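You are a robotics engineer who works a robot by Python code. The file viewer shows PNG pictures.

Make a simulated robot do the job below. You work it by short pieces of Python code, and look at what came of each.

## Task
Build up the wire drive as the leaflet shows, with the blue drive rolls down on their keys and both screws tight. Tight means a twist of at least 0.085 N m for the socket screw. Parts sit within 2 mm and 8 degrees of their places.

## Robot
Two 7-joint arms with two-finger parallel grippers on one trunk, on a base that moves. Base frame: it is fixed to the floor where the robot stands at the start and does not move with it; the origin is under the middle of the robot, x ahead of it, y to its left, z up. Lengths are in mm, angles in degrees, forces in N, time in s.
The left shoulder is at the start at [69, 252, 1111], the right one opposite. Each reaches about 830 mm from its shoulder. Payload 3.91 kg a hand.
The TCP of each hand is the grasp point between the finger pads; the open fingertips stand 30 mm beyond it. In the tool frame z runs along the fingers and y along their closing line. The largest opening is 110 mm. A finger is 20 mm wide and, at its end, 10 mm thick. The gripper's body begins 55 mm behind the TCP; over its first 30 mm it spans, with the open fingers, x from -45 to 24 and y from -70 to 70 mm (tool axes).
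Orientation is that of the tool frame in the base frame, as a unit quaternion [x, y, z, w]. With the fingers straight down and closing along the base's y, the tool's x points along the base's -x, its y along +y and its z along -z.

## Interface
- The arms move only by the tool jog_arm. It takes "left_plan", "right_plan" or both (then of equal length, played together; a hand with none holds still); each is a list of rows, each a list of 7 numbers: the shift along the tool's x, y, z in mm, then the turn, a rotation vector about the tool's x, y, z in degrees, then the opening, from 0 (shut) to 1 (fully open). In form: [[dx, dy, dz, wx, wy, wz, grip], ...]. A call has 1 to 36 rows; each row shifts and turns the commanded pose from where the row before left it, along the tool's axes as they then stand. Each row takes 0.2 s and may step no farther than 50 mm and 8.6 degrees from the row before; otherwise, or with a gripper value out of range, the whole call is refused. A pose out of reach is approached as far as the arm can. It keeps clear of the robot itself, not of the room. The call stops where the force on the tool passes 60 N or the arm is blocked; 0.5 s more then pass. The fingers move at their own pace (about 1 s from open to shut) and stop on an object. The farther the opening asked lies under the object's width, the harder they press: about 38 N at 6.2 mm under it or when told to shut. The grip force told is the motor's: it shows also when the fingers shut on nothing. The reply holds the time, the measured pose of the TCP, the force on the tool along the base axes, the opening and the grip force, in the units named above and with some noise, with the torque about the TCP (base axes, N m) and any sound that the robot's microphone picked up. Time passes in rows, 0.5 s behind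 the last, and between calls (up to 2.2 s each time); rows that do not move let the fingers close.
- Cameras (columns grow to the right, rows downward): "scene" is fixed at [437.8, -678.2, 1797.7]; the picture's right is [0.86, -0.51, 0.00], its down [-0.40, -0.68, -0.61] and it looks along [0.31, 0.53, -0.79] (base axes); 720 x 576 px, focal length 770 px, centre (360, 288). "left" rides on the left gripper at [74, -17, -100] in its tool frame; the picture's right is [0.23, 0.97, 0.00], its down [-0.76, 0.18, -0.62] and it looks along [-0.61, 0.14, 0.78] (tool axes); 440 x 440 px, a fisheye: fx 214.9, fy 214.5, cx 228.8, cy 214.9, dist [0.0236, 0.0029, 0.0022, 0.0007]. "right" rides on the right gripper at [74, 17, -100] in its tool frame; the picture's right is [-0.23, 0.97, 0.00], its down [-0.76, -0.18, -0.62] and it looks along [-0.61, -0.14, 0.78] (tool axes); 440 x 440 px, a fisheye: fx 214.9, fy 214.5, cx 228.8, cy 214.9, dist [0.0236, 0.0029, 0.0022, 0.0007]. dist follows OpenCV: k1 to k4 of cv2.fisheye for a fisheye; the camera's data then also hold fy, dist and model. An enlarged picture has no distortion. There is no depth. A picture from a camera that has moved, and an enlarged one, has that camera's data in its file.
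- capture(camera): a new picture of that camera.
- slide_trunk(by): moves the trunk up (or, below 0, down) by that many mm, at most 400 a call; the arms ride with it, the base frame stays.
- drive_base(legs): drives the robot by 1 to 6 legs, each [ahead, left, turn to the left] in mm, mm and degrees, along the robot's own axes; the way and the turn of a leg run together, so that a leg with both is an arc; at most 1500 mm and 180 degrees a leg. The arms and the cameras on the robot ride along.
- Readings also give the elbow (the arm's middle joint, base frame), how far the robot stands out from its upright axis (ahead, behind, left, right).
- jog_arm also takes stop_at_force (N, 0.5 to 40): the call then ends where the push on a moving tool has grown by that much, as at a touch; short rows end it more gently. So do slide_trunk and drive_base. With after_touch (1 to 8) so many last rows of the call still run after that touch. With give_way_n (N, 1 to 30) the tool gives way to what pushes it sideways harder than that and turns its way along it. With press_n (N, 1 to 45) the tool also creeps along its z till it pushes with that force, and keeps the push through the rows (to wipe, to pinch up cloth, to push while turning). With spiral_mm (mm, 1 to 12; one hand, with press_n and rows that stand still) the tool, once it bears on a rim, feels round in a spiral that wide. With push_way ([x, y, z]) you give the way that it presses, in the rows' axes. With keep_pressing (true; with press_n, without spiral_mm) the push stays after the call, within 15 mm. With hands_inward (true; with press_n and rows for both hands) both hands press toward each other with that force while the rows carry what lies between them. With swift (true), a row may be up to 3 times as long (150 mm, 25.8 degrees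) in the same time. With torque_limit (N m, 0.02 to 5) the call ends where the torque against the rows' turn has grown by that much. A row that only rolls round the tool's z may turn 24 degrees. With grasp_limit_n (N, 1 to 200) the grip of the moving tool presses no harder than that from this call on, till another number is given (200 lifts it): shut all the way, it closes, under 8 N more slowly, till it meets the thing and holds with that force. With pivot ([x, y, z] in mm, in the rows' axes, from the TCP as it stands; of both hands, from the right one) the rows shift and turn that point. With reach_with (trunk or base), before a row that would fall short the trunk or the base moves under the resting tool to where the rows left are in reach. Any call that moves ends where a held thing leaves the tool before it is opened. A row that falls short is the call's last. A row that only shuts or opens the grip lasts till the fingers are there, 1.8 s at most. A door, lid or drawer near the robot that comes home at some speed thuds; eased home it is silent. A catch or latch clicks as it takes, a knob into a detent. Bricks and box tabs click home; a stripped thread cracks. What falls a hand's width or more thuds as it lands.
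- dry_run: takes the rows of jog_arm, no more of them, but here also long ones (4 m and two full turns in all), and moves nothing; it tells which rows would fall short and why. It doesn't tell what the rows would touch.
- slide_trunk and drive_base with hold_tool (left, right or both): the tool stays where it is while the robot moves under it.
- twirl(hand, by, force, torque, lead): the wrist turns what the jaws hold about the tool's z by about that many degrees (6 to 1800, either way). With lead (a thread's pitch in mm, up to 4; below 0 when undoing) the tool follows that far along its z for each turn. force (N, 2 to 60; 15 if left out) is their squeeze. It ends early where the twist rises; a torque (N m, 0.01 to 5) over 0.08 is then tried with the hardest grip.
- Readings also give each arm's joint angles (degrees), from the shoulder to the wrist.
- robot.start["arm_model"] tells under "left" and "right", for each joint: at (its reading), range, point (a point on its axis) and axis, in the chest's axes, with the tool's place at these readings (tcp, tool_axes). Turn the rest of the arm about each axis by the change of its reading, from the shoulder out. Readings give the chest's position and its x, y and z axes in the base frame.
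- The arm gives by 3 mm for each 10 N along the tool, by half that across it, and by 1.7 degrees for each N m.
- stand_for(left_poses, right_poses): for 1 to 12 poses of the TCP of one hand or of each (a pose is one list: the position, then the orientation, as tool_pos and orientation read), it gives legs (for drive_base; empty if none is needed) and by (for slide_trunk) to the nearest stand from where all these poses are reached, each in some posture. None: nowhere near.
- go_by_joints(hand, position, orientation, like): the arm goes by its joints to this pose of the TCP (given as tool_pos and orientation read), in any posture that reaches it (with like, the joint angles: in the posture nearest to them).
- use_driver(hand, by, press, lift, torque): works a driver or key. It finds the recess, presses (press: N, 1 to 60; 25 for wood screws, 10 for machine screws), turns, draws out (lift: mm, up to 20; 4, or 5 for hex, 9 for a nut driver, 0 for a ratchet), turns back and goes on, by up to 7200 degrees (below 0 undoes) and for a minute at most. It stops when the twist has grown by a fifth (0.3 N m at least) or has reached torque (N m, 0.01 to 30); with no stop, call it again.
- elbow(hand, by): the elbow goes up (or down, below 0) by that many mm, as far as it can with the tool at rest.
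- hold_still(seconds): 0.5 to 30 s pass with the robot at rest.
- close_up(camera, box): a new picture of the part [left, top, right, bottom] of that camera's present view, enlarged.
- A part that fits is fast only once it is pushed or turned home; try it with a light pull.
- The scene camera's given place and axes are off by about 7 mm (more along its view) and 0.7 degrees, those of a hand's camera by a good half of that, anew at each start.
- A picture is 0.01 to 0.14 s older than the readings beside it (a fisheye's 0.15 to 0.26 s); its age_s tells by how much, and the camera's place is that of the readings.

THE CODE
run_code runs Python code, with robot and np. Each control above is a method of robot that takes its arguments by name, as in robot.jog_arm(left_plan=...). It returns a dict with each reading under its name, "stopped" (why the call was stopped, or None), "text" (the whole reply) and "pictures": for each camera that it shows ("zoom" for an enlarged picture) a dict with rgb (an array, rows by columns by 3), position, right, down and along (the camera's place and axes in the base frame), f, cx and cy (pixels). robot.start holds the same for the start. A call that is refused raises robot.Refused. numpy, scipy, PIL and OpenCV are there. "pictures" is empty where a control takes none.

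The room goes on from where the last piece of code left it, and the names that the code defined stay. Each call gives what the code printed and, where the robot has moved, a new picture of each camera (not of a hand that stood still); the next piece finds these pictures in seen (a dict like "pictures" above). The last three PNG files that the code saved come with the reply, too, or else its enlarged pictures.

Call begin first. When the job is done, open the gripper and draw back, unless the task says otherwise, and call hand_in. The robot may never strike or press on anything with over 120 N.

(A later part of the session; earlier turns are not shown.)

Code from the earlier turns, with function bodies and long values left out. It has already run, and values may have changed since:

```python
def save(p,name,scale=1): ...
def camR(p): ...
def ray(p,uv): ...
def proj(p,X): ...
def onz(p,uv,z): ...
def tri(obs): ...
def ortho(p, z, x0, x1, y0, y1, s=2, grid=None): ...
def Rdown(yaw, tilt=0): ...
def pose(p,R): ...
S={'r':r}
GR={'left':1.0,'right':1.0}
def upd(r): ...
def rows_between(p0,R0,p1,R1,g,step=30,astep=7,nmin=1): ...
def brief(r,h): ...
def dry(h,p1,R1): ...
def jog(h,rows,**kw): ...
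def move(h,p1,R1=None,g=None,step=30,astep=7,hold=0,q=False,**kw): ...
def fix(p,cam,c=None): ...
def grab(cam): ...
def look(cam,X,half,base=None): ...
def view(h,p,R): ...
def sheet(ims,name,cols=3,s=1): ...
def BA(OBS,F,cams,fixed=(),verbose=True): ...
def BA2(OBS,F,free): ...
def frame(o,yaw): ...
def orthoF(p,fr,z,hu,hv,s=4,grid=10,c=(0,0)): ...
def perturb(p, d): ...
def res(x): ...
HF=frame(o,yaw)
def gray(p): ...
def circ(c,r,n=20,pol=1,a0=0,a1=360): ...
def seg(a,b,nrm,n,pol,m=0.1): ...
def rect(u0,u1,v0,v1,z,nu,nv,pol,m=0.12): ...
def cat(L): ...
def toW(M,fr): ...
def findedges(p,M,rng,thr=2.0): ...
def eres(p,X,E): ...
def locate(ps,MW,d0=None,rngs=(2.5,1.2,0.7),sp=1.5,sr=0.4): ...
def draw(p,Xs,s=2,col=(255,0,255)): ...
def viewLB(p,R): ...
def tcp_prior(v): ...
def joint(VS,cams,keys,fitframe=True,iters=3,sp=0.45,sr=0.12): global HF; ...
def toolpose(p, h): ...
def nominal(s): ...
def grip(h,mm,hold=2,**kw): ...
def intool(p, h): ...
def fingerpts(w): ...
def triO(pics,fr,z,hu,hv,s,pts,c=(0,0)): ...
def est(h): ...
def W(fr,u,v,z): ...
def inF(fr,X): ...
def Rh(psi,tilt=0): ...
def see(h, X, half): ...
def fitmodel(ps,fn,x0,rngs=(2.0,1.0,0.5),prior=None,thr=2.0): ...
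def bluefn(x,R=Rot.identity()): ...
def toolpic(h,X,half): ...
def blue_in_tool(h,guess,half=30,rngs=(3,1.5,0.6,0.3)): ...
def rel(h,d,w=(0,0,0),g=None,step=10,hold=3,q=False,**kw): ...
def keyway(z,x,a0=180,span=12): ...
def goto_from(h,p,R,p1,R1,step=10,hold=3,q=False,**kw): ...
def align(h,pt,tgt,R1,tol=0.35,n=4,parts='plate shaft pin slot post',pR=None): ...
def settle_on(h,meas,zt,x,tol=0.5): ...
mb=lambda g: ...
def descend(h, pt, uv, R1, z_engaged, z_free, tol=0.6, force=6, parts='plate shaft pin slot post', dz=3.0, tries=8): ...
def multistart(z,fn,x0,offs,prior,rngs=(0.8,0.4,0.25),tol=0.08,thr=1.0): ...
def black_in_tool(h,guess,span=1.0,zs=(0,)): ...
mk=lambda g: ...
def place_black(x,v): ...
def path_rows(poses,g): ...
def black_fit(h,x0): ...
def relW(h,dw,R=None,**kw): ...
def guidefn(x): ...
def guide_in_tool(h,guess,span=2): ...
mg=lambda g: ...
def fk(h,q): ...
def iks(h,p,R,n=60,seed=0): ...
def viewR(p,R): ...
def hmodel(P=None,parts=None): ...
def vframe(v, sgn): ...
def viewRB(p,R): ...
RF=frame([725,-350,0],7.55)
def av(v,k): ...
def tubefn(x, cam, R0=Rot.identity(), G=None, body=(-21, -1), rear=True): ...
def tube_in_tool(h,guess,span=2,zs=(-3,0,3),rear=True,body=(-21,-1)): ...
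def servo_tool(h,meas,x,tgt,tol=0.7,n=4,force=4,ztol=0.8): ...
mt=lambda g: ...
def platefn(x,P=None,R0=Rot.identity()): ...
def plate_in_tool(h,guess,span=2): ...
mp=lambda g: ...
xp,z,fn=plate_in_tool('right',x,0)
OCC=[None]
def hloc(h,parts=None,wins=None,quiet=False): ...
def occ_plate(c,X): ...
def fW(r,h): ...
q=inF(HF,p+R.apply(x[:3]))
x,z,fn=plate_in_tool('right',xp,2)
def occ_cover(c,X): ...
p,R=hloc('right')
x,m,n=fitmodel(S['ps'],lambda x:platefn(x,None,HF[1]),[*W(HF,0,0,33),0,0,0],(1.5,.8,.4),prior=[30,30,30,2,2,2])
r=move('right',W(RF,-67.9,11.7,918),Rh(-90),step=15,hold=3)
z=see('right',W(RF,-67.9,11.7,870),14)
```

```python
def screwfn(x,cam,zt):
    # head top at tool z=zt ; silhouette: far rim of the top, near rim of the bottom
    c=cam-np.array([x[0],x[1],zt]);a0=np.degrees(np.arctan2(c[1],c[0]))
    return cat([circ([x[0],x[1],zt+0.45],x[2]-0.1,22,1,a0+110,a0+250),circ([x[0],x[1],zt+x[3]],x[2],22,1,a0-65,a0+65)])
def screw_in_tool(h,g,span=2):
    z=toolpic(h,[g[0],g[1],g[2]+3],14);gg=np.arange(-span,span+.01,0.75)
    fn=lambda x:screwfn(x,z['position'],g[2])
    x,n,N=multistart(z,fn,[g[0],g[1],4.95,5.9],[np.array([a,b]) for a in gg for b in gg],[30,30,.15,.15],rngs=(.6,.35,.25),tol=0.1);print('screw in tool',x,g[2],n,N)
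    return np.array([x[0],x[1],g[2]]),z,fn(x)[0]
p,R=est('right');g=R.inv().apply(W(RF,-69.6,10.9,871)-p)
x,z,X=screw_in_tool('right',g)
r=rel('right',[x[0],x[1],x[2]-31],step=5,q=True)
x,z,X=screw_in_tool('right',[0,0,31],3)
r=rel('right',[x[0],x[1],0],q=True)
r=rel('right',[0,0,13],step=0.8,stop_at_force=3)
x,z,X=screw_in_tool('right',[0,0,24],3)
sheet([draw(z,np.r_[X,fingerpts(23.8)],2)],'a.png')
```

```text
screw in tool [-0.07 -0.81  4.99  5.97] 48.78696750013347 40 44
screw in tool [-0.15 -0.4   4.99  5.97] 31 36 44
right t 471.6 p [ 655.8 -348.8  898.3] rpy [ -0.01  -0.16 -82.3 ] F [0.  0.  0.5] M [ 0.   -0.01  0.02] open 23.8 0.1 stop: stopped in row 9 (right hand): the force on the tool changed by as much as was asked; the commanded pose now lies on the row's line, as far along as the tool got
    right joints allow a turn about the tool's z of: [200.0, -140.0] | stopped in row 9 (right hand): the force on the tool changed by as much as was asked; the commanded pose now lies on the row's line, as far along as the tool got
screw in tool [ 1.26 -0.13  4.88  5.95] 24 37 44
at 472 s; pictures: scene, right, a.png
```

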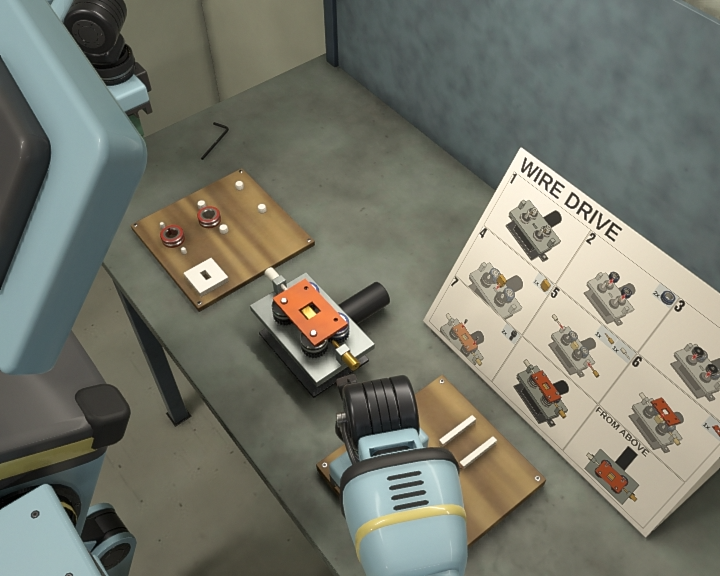

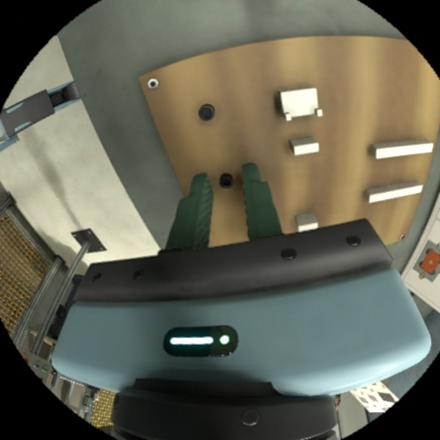

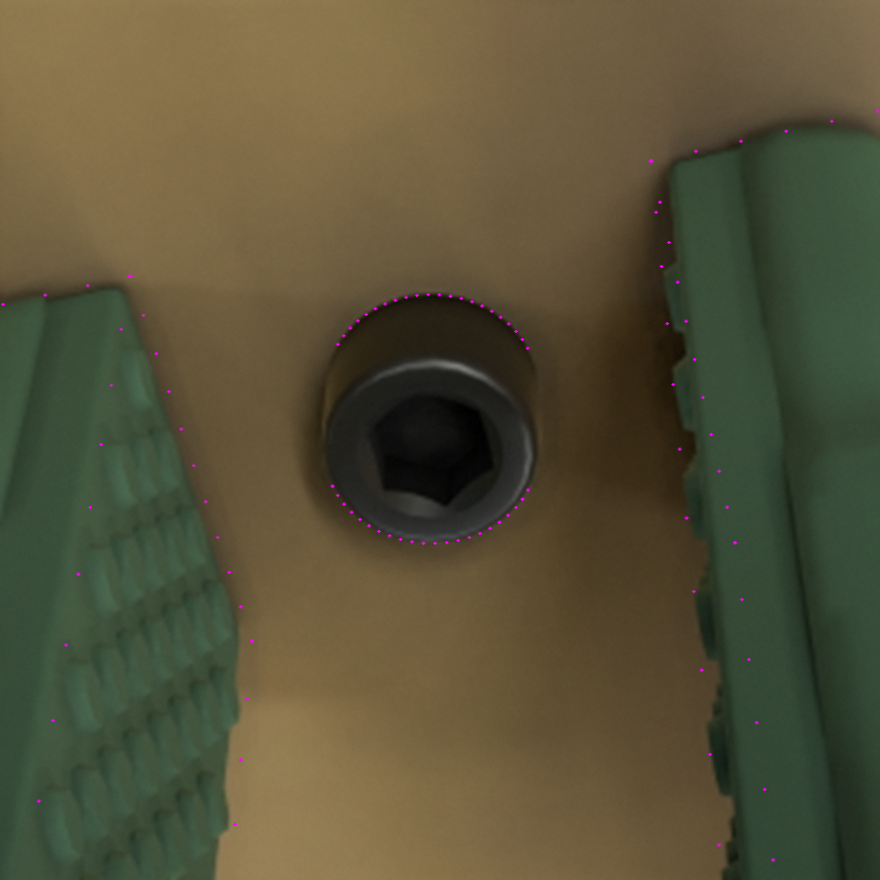

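```python
def centre_screw(h,x,n=5):
    for i in range(n):
        if abs(x[0])<0.45 and abs(x[1])<0.9:break
        rows=[[0,0,-1.5,0,0,0,GR[h]],[float(x[0]),float(x[1]),0,0,0,0,GR[h]],[0,0,0,0,0,0,GR[h]]]+[[0,0,0.6,0,0,0,GR[h]]]*10
        r=jog(h,rows,stop_at_force=2.5);print(r['stopped'] is not None,r[h+'_tool_pos'],r[h+'_force'])
        x,z,X=screw_in_tool(h,[0,0,24],2)
    return x
x=centre_screw('right',x)
r=jog('right',[[0,0,-0.5,0,0,0,GR['right']],[0,0,0,0,0,0,GR['right']]]);
r=grip('right',0,3,grasp_limit_n=38)
x,z,X=screw_in_tool('right',[x[0],0,24.3],1);ims=[draw(z,X,1)]
r=rel('right',[0,0,-22],step=1.5,stop_at_force=8)
if not r['stopped']: r=rel('right',[0,0,-30],step=10)
x,z,X=screw_in_tool('right',[x[0],0,24.3],1)
sheet(ims+[draw(z,X,1)],'a.png',2,1.5)
```

```text
True [655.8, -348.0, 897.2] [0.8, 0.6, 0.5]
screw in tool [ 0.66 -0.6   4.88  5.96] 24 38 44
True [653.6, -346.8, 898.9] [0.9, -0.2, -0.1]
screw in tool [-0.44  0.95  4.88  5.93] 24 33 44
True [655.5, -346.4, 898.8] [0.9, -0.6, 0.2]
screw in tool [-0.55 -0.58  4.88  5.99] 24 41 44
True [655.9, -348.3, 899.3] [1.2, -0.6, 0.3]
screw in tool [ 0.88 -0.67  4.87  5.95] 24 40 44
True [654.9, -346.7, 898.7] [0.2, 0.0, 0.2]
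screw in tool [-0.75  0.38  4.88  5.96] 24 36 44
right t 484.9 p [ 654.7 -346.   898.9] rpy [ -0.01  -0.16 -82.87] F [0.18 0.04 0.05] M [-0.02 -0.02  0.05] open 8.3 38.2 stop: None
    right joints allow a turn about the tool's z of: [200.0, -140.0]
screw in tool [-0.51  0.24  4.91  5.9 ] 24.3 24 44
right t 488.7 p [ 654.6 -346.   921.3] rpy [ -0.01  -0.16 -82.87] F [ 0.3  -0.19  0.11] M [ 0.01  0.01 -0.01] open 8.3 37.7 stop: None
    right joints allow a turn about the tool's z of: [190.0, -140.0]
right t 490.0 p [ 653.8 -346.8  951.5] rpy [ -0.01  -0.16 -82.87] F [ 0.02 -0.16  0.35] M [ 0.    0.   -0.02] open 8.3 38.3 stop: None
    right joints allow a turn about the tool's z of: [200.0, -140.0]
screw in tool [-0.48  0.24  4.88  5.9 ] 24.3 19 44
at 490 s; pictures: scene, right, a.png
```

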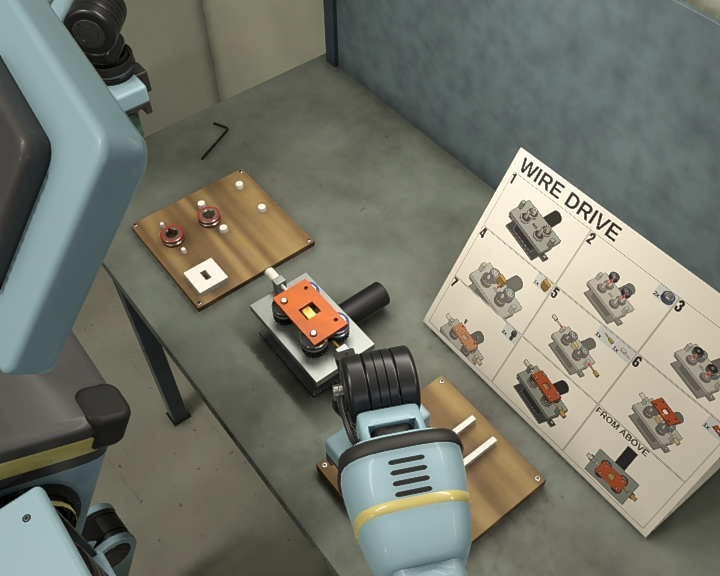

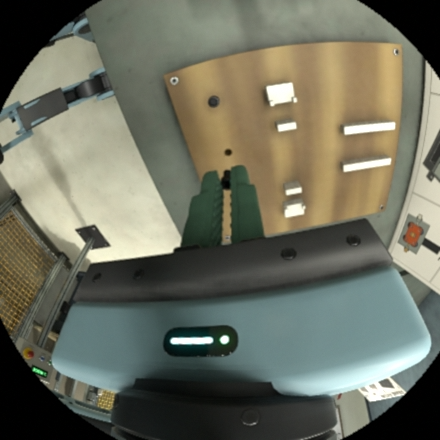

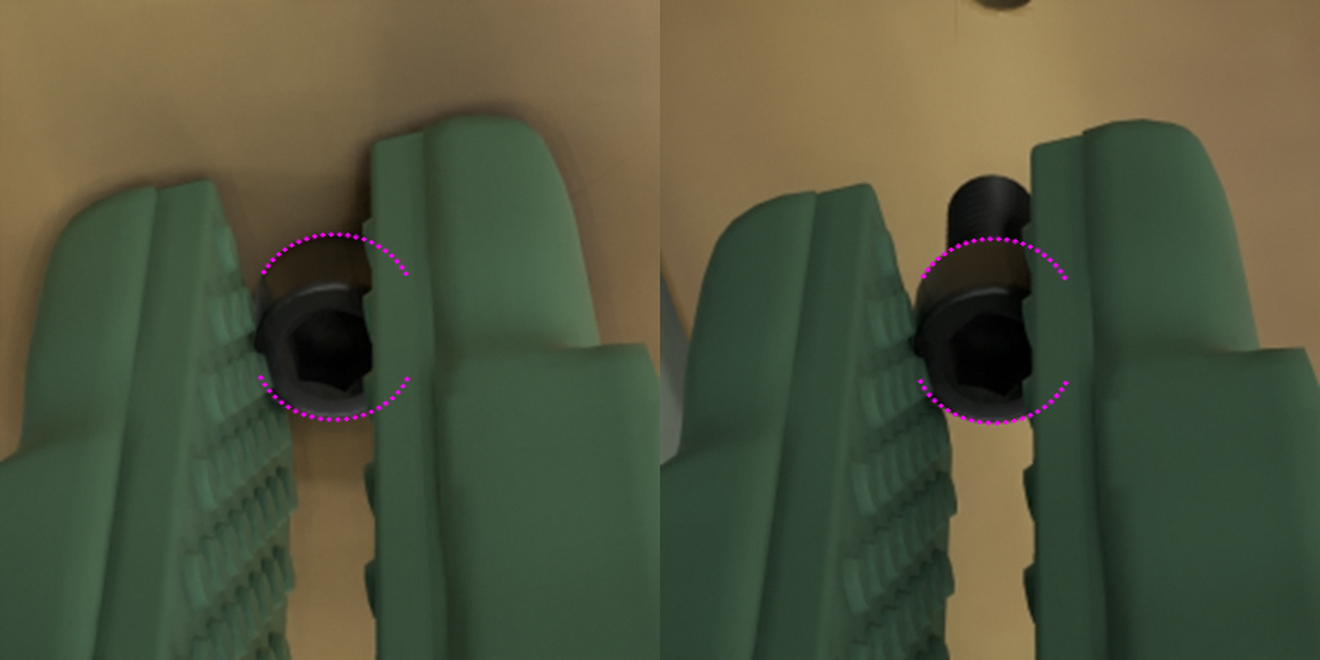

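```python
def shank(z,x):
    c=z['position'];a0=np.degrees(np.arctan2(c[1],c[0]))
    fn=lambda y:circ([x[0],y[1],y[0]],2.9,16,1,a0-75,a0+35)
    y,n,N=multistart(z,fn,[42,0],[np.array([a,0]) for a in np.arange(-4,6,1.)],[30,.5],rngs=(.6,.35,.25),tol=0.1);print('shank end z',y,n,N);return y,fn(y)[0]
y,X2=shank(z,x);im0=draw(z,np.r_[X,X2],1)
xs=np.array([-0.5,0.0,y[0]+0.5])
r=rel('right',[0,0,-60],step=20,q=True)
R1=Rh(-90)
move('right',W(HF,18.63,-34.73,62)-R1.apply(xs),R1,q=True)
r=move('right',W(HF,18.63,-34.73,42)-R1.apply(xs),R1,step=10,hold=3,stop_at_force=4)
def occ2(c,X):
    t=(30-c[2])/(X[:,2]-c[2]);Q=c+(X-c)*t[:,None]
    return occ_cover(c,X)&~((Q[:,0]<13)&(np.abs(Q[:,1]+3)<30))&(Q[:,0]>-52)
OCC[0]=occ2;WINS=[((0,10,5),85),((0,-20,30),48)]
def cover_fit(p,R):
    c=R.inv().apply(S['ps'][0]['position']-p)
    X=R.inv().apply(platefn([*W(HF,0,0,33),0,0,0],None,HF[1])[0]-p);t=(30-c[2])/(X[:,2]-c[2]);Q=c+(X-c)*t[:,None];keep=~((Q[:,0]<12)&(np.abs(Q[:,1]+3)<30))
    fn=lambda x:[m[keep] for m in platefn(x,None,HF[1])]
    x,m,n=fitmodel(S['ps'],fn,[*W(HF,0,-0.2,32.9),0.3,-1.3,0],(1.2,.7,.4),prior=[30,30,1,.5,.5,1]);print('cover',inF(HF,x[:3]),x[3:],m,n)
    return x,fn(x)[0]
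p,R=hloc('right');xc,XC=cover_fit(p,R);print('tip',inF(HF,p+R.apply(xs)))
sheet([im0]+[draw(q,np.r_[S['MW'][0],XC],1) for q in S['ps']],'a.png',3,1.3)
```

```text
shank end z [42.67  0.07] 15 16
right t 494.9 p [ 720.1 -129.2  996. ] rpy [ -0.24   0.1  -82.3 ] F [-0.21  0.22 -0.38] M [-0.01 -0.01  0.  ] open 8.3 38.4 stop: None
    right joints allow a turn about the tool's z of: [190.0, -150.0]
hloc d [ 0.42 -0.31 -0.16  0.06  0.13  0.08] 0.068 138 tcp in HF [ 18.1  -36.57  85.6 ] rpy [ -0.3    0.31 -89.81]
cover [ 0.38 -0.4  33.4 ] [ 0.66 -0.46 -0.22] 0.073 181
tip [ 17.88 -36.83  42.44]
at 495 s; pictures: scene, right, a.png
```

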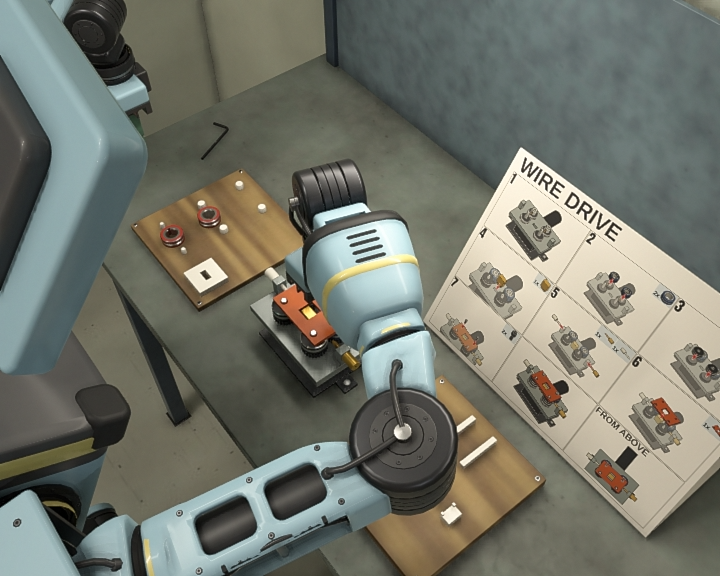

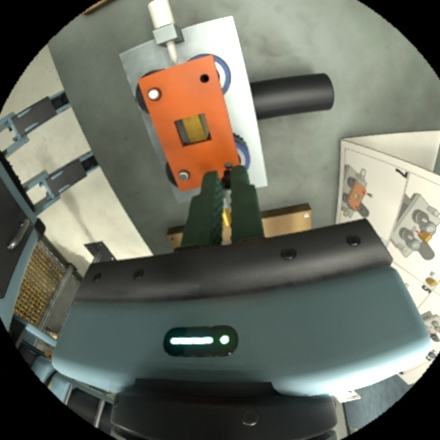

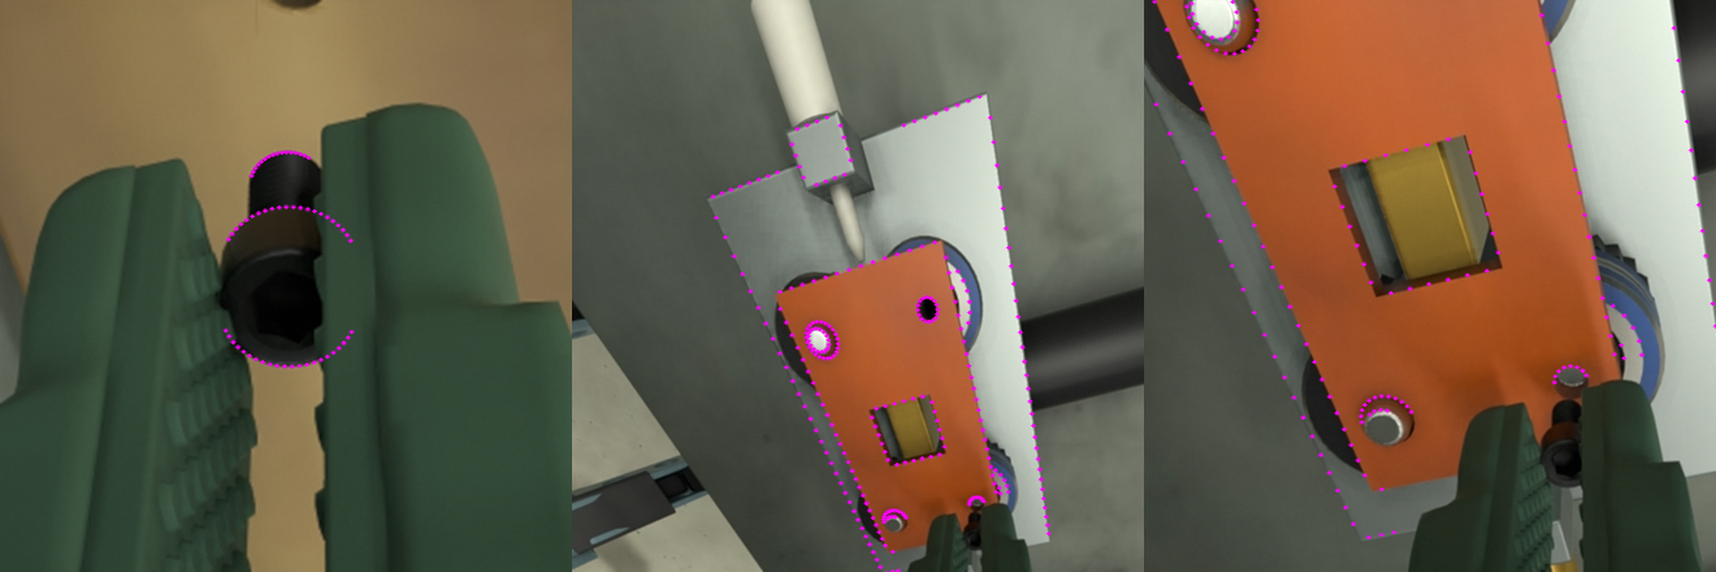

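```python
def put_screw(xs,uv,R1,pR=None,tries=5):
    for k in range(tries):
        p,R=align('right',xs,[uv[0],uv[1],35.0],R1,tol=0.45,n=4,parts=None,pR=pR);pR=None
        r=rel('right',[0,0,5.5],step=0.6,hold=3,stop_at_force=2.5,q=True)
        p,R=hloc('right',quiet=True);q=inF(HF,p+R.apply(xs));print('tip',q,fW(r,'right'),r['stopped'] is not None)
        if q[2]<31.3: return p,R,True
        r=rel('right',[0,0,-2],q=True)
    return p,R,False
p,R,ok=put_screw(xs,[18.85,-35.05],R1,(p,R))
x,z,X=screw_in_tool('right',[xs[0],0,24.3],1)
sheet([draw(z,X,2)],'a.png')
```

```text
err [-0.97 -1.78  7.44] 0.48
hloc d [-0.39 -0.97  0.52  0.09  0.09  0.08] 0.07 127 tcp in HF [ 19.02 -33.89  77.77] rpy [  0.18  -0.07 -89.84]
  err [ 0.31  0.6  -0.4 ] 0.25
hloc d [ 0.82 -0.98  0.44  0.15  0.25  0.03] 0.058 130 tcp in HF [ 18.84 -35.04  77.77] rpy [ -0.03   0.07 -90.35]
  err [-0.04 -0.44 -0.4 ] 0.35
tip [ 19.61 -34.49  29.2 ] [ 0.21 -0.35 -0.16] False
screw in tool [-0.48  0.3   4.92  5.9 ] 24.3 18 44
at 500 s; pictures: scene, right, a.png
```

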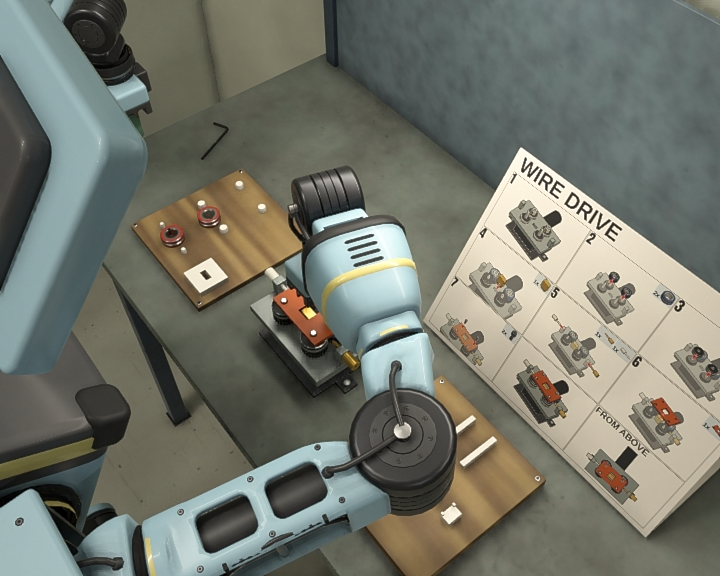

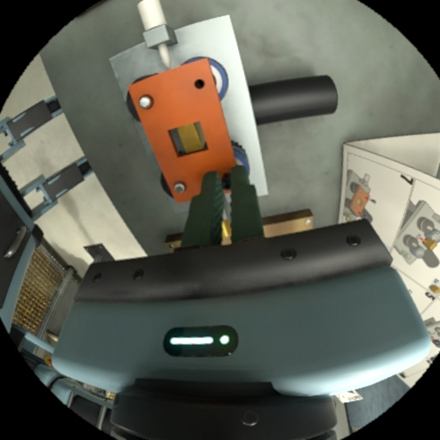

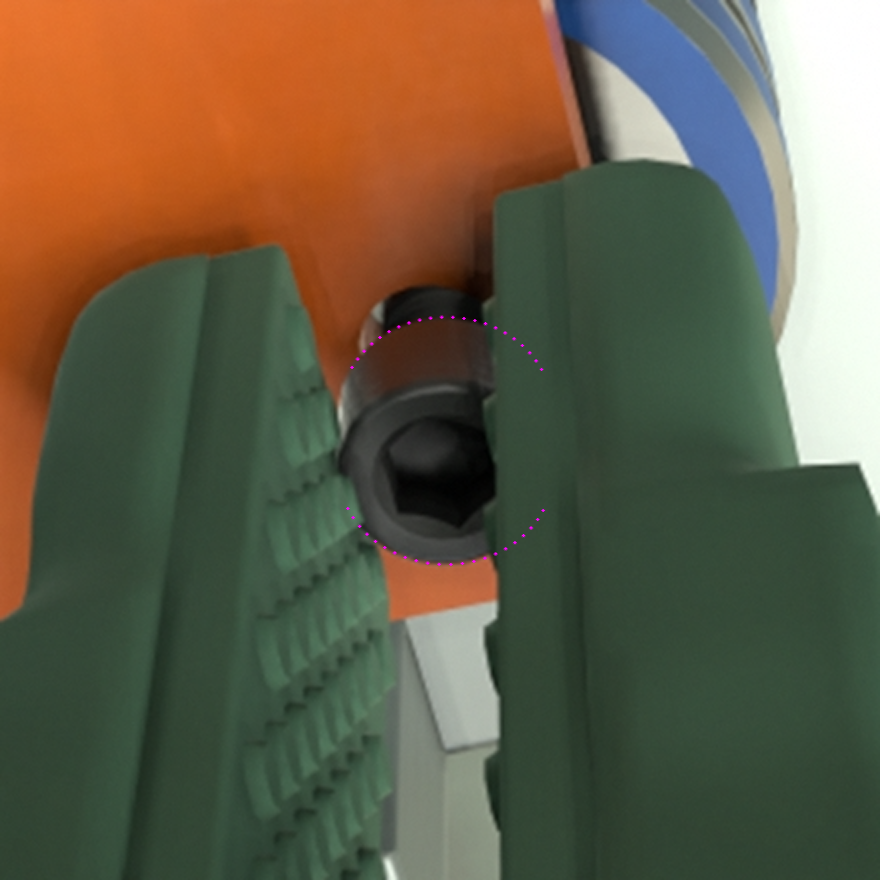

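```python
r=relW('right',[-0.6,-0.2,-7],R,step=0.6,hold=3,stop_at_force=4)
p,R=hloc('right',quiet=True);q=inF(HF,p+R.apply(xs));print('tip',q,fW(r,'right'))
if q[2]<27.5:
    r=jog('right',[[0,0,0,0,0,0,0]]*4+[[0,0,0,0,0,-8,0]]*12+[[0,0,0,0,0,0,0]]*3,press_n=3,pivot=[-0.5,0,0],torque_limit=0.15);brief(r,'right')
    print(r['right_joint angles'])
```

```text
right t 502.1 p [ 720.5 -125.1  977.2] rpy [  0.14  -0.33 -82.78] F [ 0.4 -0.7  0.4] M [ 0.    0.01 -0.01] open 8.3 38.3 stop: stopped in row 10 (right hand): the force on the tool changed by as much as was asked; the commanded pose now lies on the row's line, as far along as the tool got
    right joints allow a turn about the tool's z of: [190.0, -150.0] | stopped in row 10 (right hand): the force on the tool changed by as much as was asked; the commanded pose now lies on the row's line, as far along as the tool got
tip [ 18.61 -34.58  25.83] [ 0.3  -0.75  0.4 ]
right t 508.0 p [ 720.7 -127.1  976.9] rpy [ 0.09 -0.24 13.33] F [ 0.69 -0.5   3.11] M [-0.02 -0.05 -0.07] open 8.8 38.1 stop: None
    right joints allow a turn about the tool's z of: [280.0, -50.0]
[121.6, 20.6, -84.2, 92.8, -87.3, 96.5, -113.4]
at 508 s; pictures: scene, right, 1225_zoom.png, 1226_zoom.png
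```

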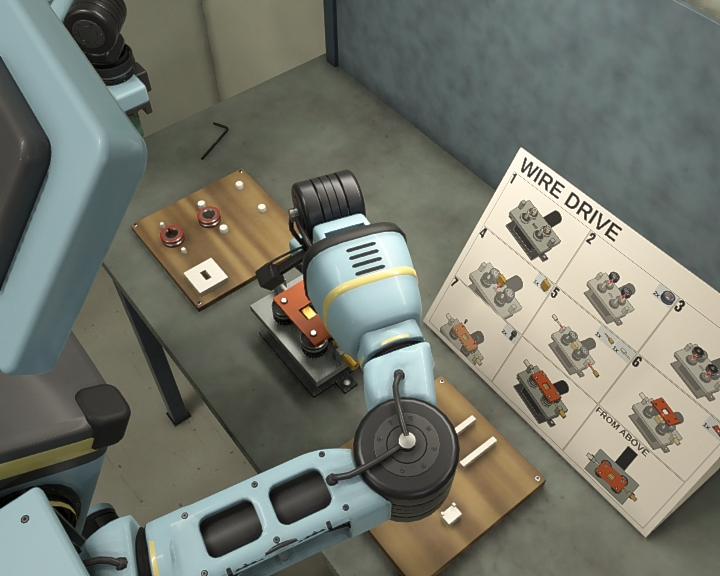

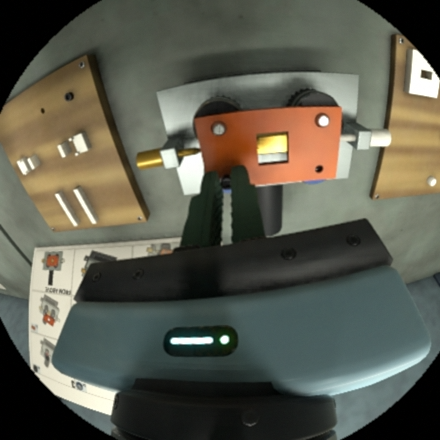

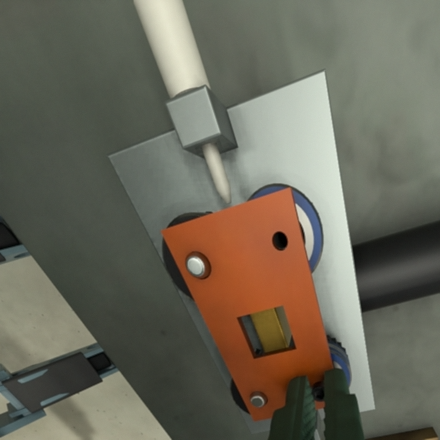

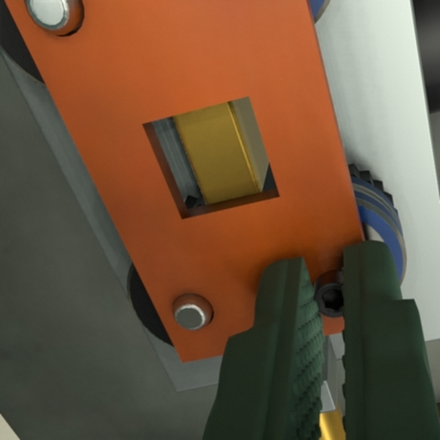

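```python
def meanM(h,n=8):
    Ms=[]
    for i in range(n):
        r=upd(robot.hold_still(seconds=0.5));Ms.append(r[h+'_moment']+list(r[h+'_mean force']))
    return np.mean(Ms,0).round(3).tolist()
print(meanM('right'))
x,z,X=screw_in_tool('right',[xs[0],0,24.3],1)
p,R=hloc('right');print('tip',inF(HF,p+R.apply(xs)))
sheet([draw(z,X,2)],'a.png')
```

```text
[-0.022, -0.006, -0.018, 0.43, -0.625, 3.128]
screw in tool [-0.31  0.11  4.68  5.89] 24.3 20 44
hloc d [-0.6  -0.25  0.54  0.02 -0.19  0.07] 0.097 116 tcp in HF [ 18.32 -34.79  67.71] rpy [ 0.02 -0.37  5.74]
tip [ 19.09 -34.7   24.54]
at 512 s; pictures: scene, a.png
```

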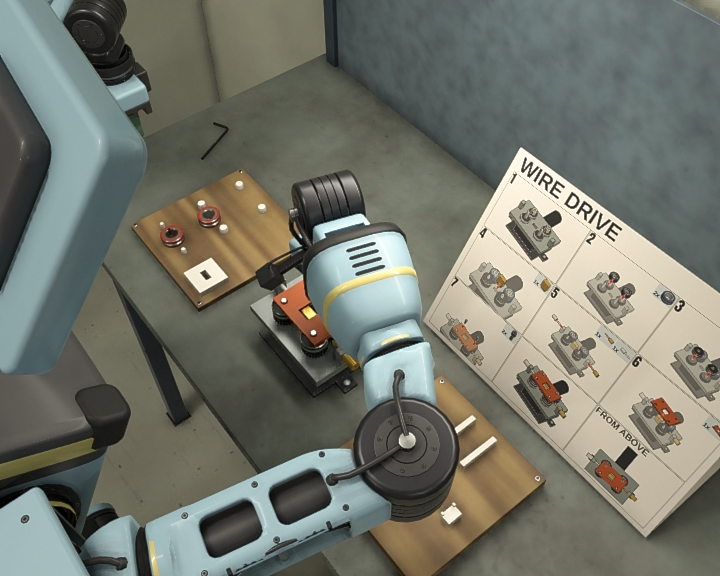

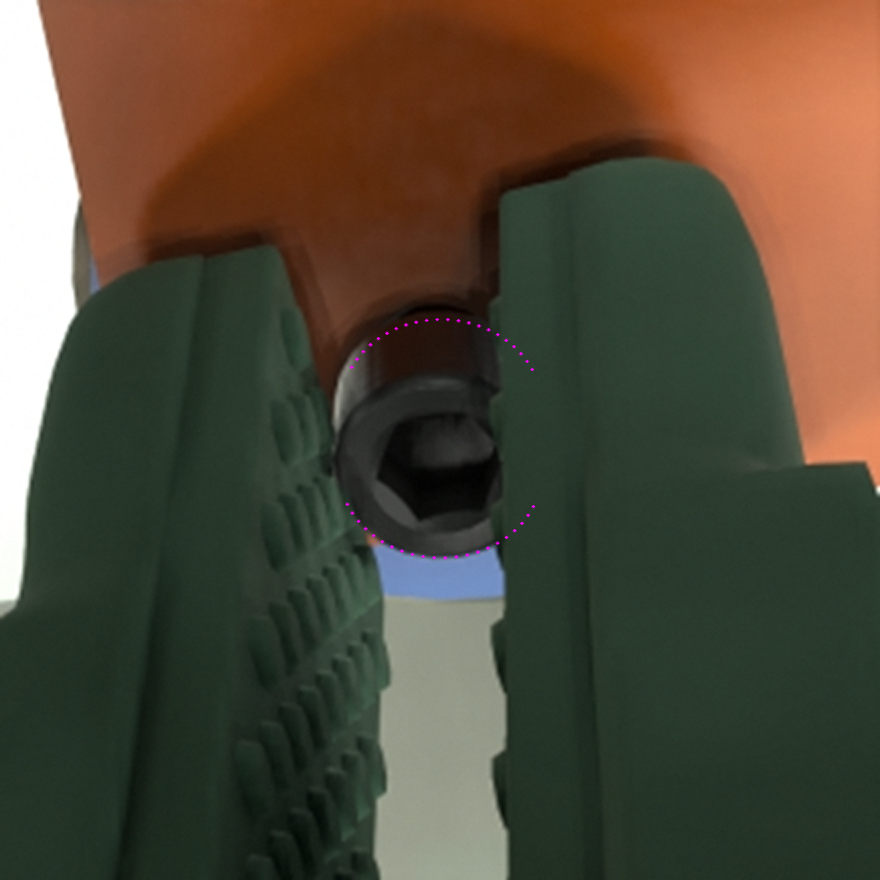

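```python
ims=[z['rgb']]
for k in range(2):
    r=jog('right',[[0,0,0,0,0,0,0]]*2+[[0,0,0,0,0,7.5,0]]*18+[[0,0,0,0,0,0,0]]*2,press_n=3,pivot=[-0.4,0,0],torque_limit=0.12);brief(r,'right')
    x,z,X=screw_in_tool('right',[xs[0],0,24.3],1);ims.append(z['rgb'])
    if r['stopped']:break
WINS=[((0,0,5),100),((0,-30,30),48)]
p,R=hloc('right');print('tip',inF(HF,p+R.apply(xs)))
sheet(ims,'a.png',3,1.3)
```

```text
right t 516.7 p [ 721.7 -126.   976.9] rpy [   0.26   -0.01 -121.69] F [-1.05 -2.73  2.74] M [-0.07 -0.01  0.  ] open 8.8 38.2 stop: None
    right joints allow a turn about the tool's z of: [150.0, -190.0]
screw in tool [-0.17  0.13  4.88  5.89] 24.3 23 44
right t 521.3 p [ 721.  -127.1  976.2] rpy [ -0.14   0.18 103.07] F [-1.33 -2.51  2.64] M [-0.07  0.    0.02] open 8.8 38.3 stop: None
    right joints allow a turn about the tool's z of: [10.0, -320.0]
screw in tool [-0.1   0.29  4.99  5.92] 24.3 21 44
hloc d [-0.95 -0.18  0.83 -0.04 -0.58  0.24] 0.065 101 tcp in HF [ 18.27 -34.47  66.61] rpy [-0.67  0.49 95.73]
tip [ 18.76 -34.29  23.45]
at 521 s; pictures: scene, right, a.png
```

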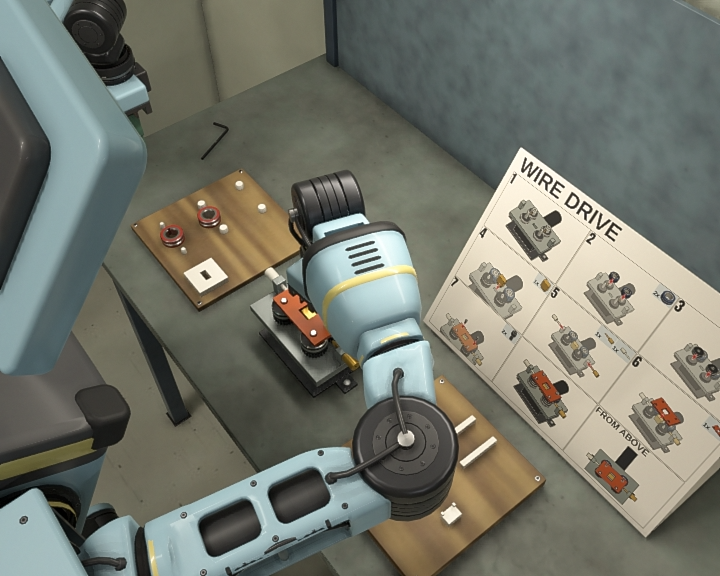

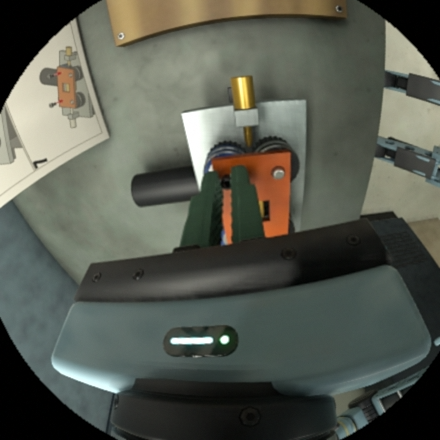

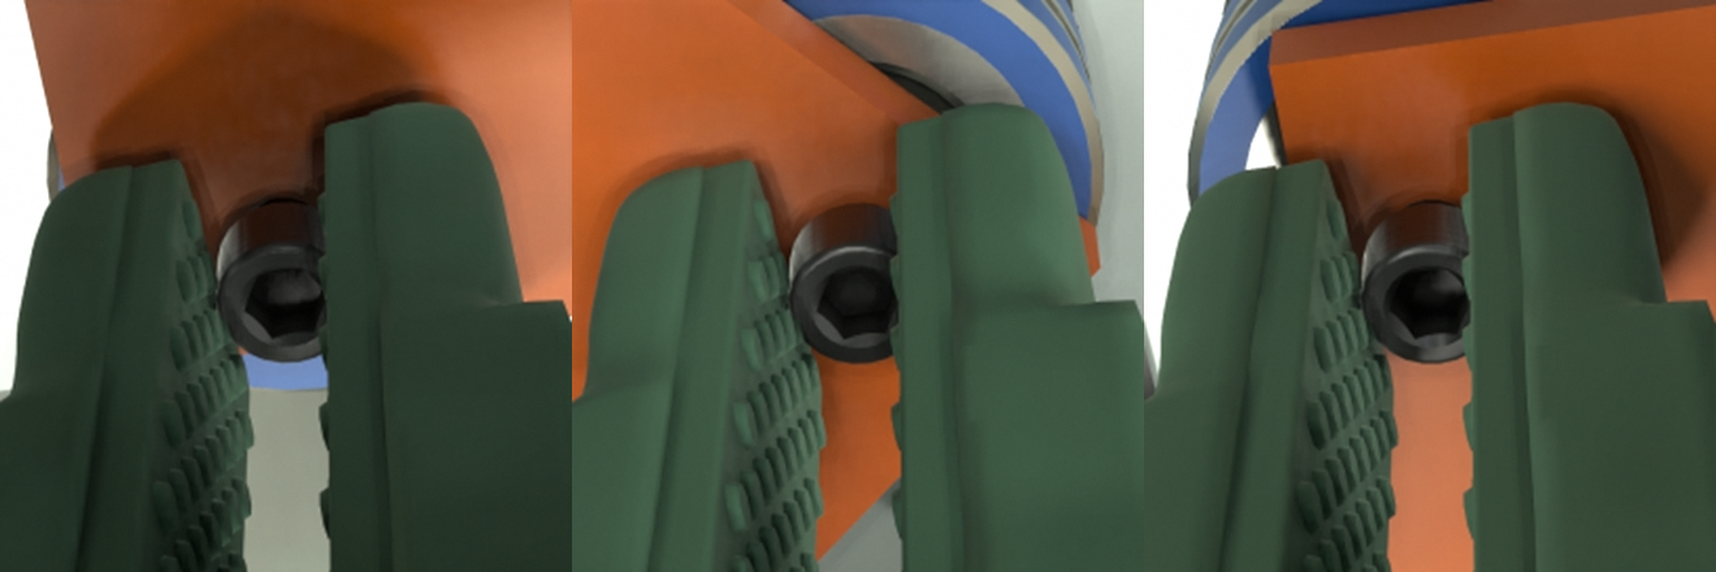

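```python
r=grip('right',18,2)
p,R=est('right')
r=move('right',p+[0,0,0.8],Rh(-180),hold=1,q=True)
r=move('right',p+[0,0,0.8],Rh(-90),hold=3,q=True)
WINS=[((0,10,5),85),((0,-20,30),48)]
p,R=align('right',np.zeros(3),[18.7,-34.7,67.4],Rh(-90),tol=0.5,n=3,parts=None)
x,z,X=screw_in_tool('right',[0,0,24.3+inF(HF,p)[2]-66.6],1);ims=[draw(z,X,1)]
r=upd(robot.twirl(hand='right',by=720,force=20,lead=1.0));print(r['text']);GR['right']=r['right_opening']/110
x,z,X=screw_in_tool('right',[0,0,25],2);ims+=[draw(z,X,1)]
sheet(ims,'a.png',3,1.5)
```

```text
right t 522.7 p [ 720.9 -127.1  976.3] rpy [ -0.21   0.27 103.07] F [ 0.05  0.01 -0.13] M [-0.01  0.01 -0.01] open 17.6 0.0 stop: None
    right joints allow a turn about the tool's z of: [10.0, -320.0]
hloc d [-0.25 -0.52  1.14  0.06 -0.01 -0.  ] 0.084 128 tcp in HF [ 18.08 -34.24  66.83] rpy [ -0.11   0.18 -89.72]
  err [-0.62  0.46 -0.57] 0.35
hloc d [-0.42 -0.23  1.43  0.08 -0.03  0.02] 0.078 136 tcp in HF [ 18.95 -34.95  67.82] rpy [ -0.12   0.21 -90.25]
  err [ 0.25 -0.25  0.42] 0.35
screw in tool [-0.49 -0.28  4.92  5.94] 25.51741451145695 35 44
time: 571.6
left_tool_pos: [602.0, 304.3, 1018.7]
left_orientation: [-0.064, 0.998, 0.0, 0.0]
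left_force: [0.1, -0.5, -0.2]
left_mean force: [0.17, -0.36, -0.06]
left_moment: [-0.01, -0.03, 0.01]
left_opening: 23.2
left_grip_force: 0.1
left_joint angles: [124.9, 70.5, -80.5, 110.7, 97.4, -103.5, 41.3]
left_elbow: [338.5, 443.1, 1133.4]
right_tool_pos: [721.3, -127.1, 974.4]
right_orientation: [0.665, 0.747, 0.001, 0.001]
right_force: [0.2, 0.5, 1.0]
right_mean force: [-0.05, -0.08, 0.06]
right_moment: [-0.01, -0.01, -0.01]
right_opening: 15.9
right_grip_force: 0.0
right_joint angles: [114.9, 19.5, -76.1, 92.7, -93.4, 102.7, -17.0]
right_elbow: [636.3, -415.4, 1098.3]
trunk travel left (down, up): [-377.0, 137.0]
robot x, y, heading: [203.7, -130.8, 7.7]
stands out: [568.0, 299.0, 626.0, 404.0]
chest position: [255.3, -127.1, 1122.6]
chest axes: [[0.8693, 0.1123, -0.4814], [-0.1281, 0.9918, 0.0], [0.4775, 0.0617, 0.8765]]
fingers rolled: 720.0
strokes: 6
screw in tool [-0.37  0.04  4.92  5.93] 25 40 44
at 572 s; pictures: scene, right, a.png
```

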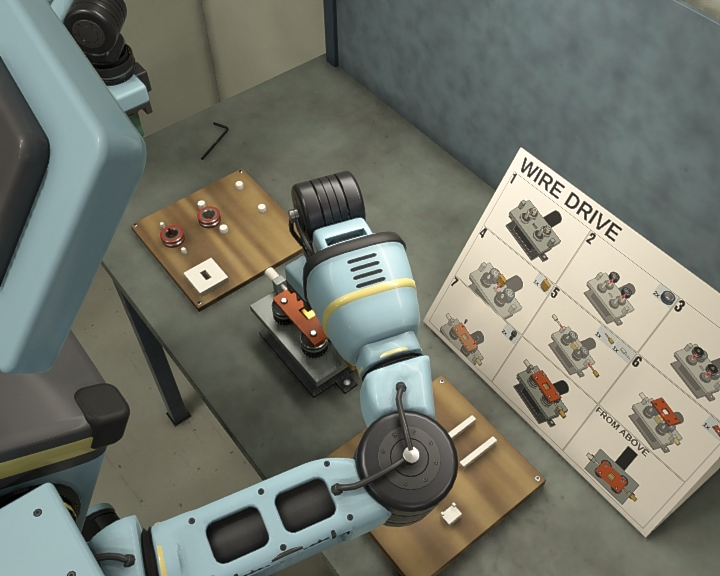

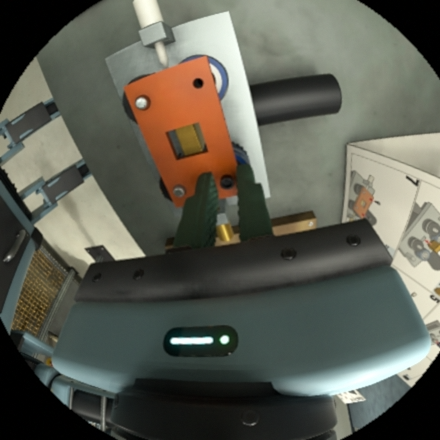

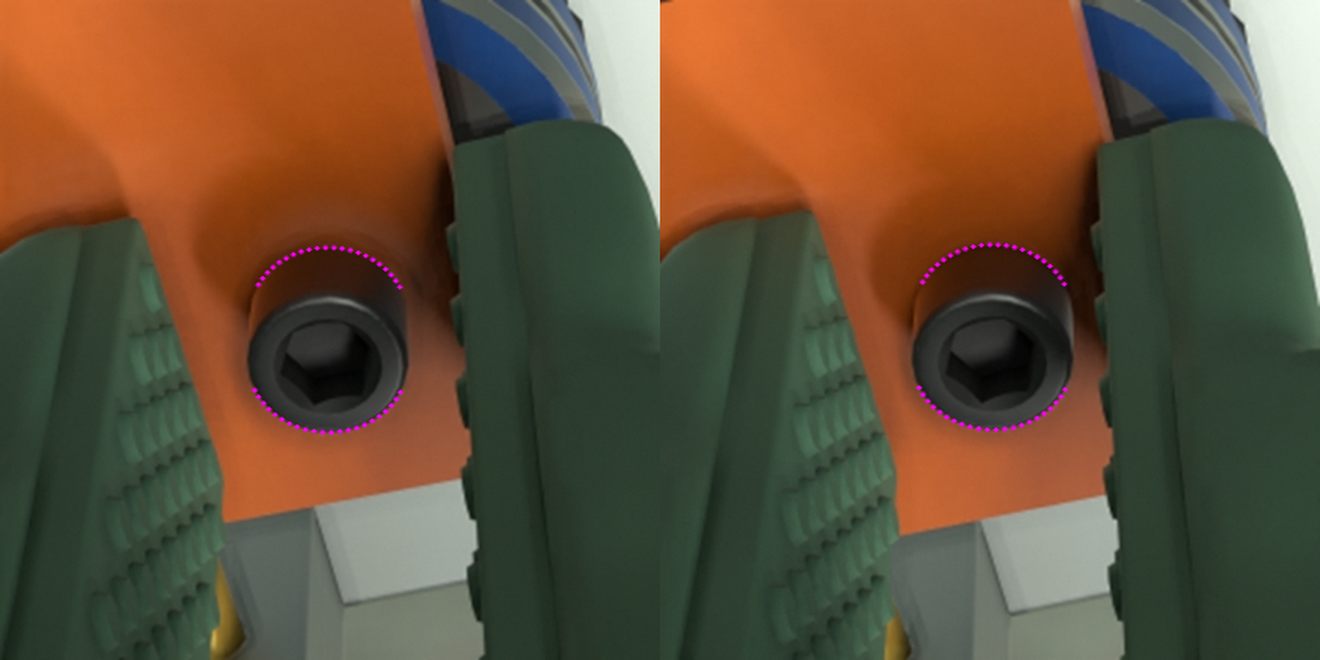

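```python
p,R=hloc('right')
r=rel('right',[0,0,-35],step=8,q=True)
GR['right']=24/110
move('right',W(RF,-68.8,62,1005),Rh(-90),q=True)
r=move('right',W(RF,-68.8,62,918),Rh(-90),step=15,hold=3)
p,R=est('right');g=R.inv().apply(W(RF,-68.8,62,874.3)-p)
x,z,X=screw_in_tool('right',g,3);ims=[draw(z,X,1)]
r=rel('right',[x[0],x[1],x[2]-30],step=5,q=True)
x,z,X=screw_in_tool('right',[0,0,30],3)
r=rel('right',[x[0],x[1],0],q=True)
r=rel('right',[0,0,12],step=0.7,stop_at_force=2.5)
x,z,X=screw_in_tool('right',[0,0,24],3)
x=centre_screw('right',x,3)
x,z,X=screw_in_tool('right',x,1)
sheet(ims+[draw(z,X,1)],'a.png',3,1.5)
```

```text
hloc d [-1.   -0.92  0.88  0.09  0.   -0.01] 0.103 134 tcp in HF [ 18.52 -34.88  65.45] rpy [  0.22   0.05 -90.87]
right t 577.0 p [ 648.1 -294.5  920.8] rpy [ -0.26  -0.23 -82.3 ] F [-0.1   0.   -0.36] M [0.   0.04 0.01] open 23.8 0.0 stop: None
    right joints allow a turn about the tool's z of: [190.0, -150.0]
screw in tool [-1.97  0.36  4.86  5.92] 46.843736656614766 44 44
screw in tool [-0.88  1.82  4.94  5.96] 30 40 44
right t 581.8 p [ 650.5 -299.4  897.3] rpy [ -0.1   -0.24 -82.3 ] F [0.9 0.3 1.2] M [-0.01 -0.05  0.02] open 23.8 0.3 stop: stopped in row 10 (right hand): the force on the tool changed by as much as was asked; the commanded pose now lies on the row's line, as far along as the tool got
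    right joints allow a turn about the tool's z of: [190.0, -150.0] | stopped in row 10 (right hand): the force on the tool changed by as much as was asked; the commanded pose now lies on the row's line, as far along as the tool got
screw in tool [ 1.03 -1.47  4.87  5.94] 24 39 44
True [648.9, -297.4, 899.2] [0.3, 0.1, 0.1]
screw in tool [-0.63 -0.19  4.87  5.94] 24 41 44
True [649.3, -297.5, 897.8] [0.2, 0.3, 0.2]
screw in tool [0.71 0.11 4.87 5.94] 24 39 44
True [647.4, -297.0, 898.3] [0.4, -0.7, -0.2]
screw in tool [-0.19  1.41  4.87  5.94] 24 41 44
screw in tool [-0.19  1.4   4.87  5.96] 24.0 39 44
at 589 s; pictures: scene, right, a.png
```

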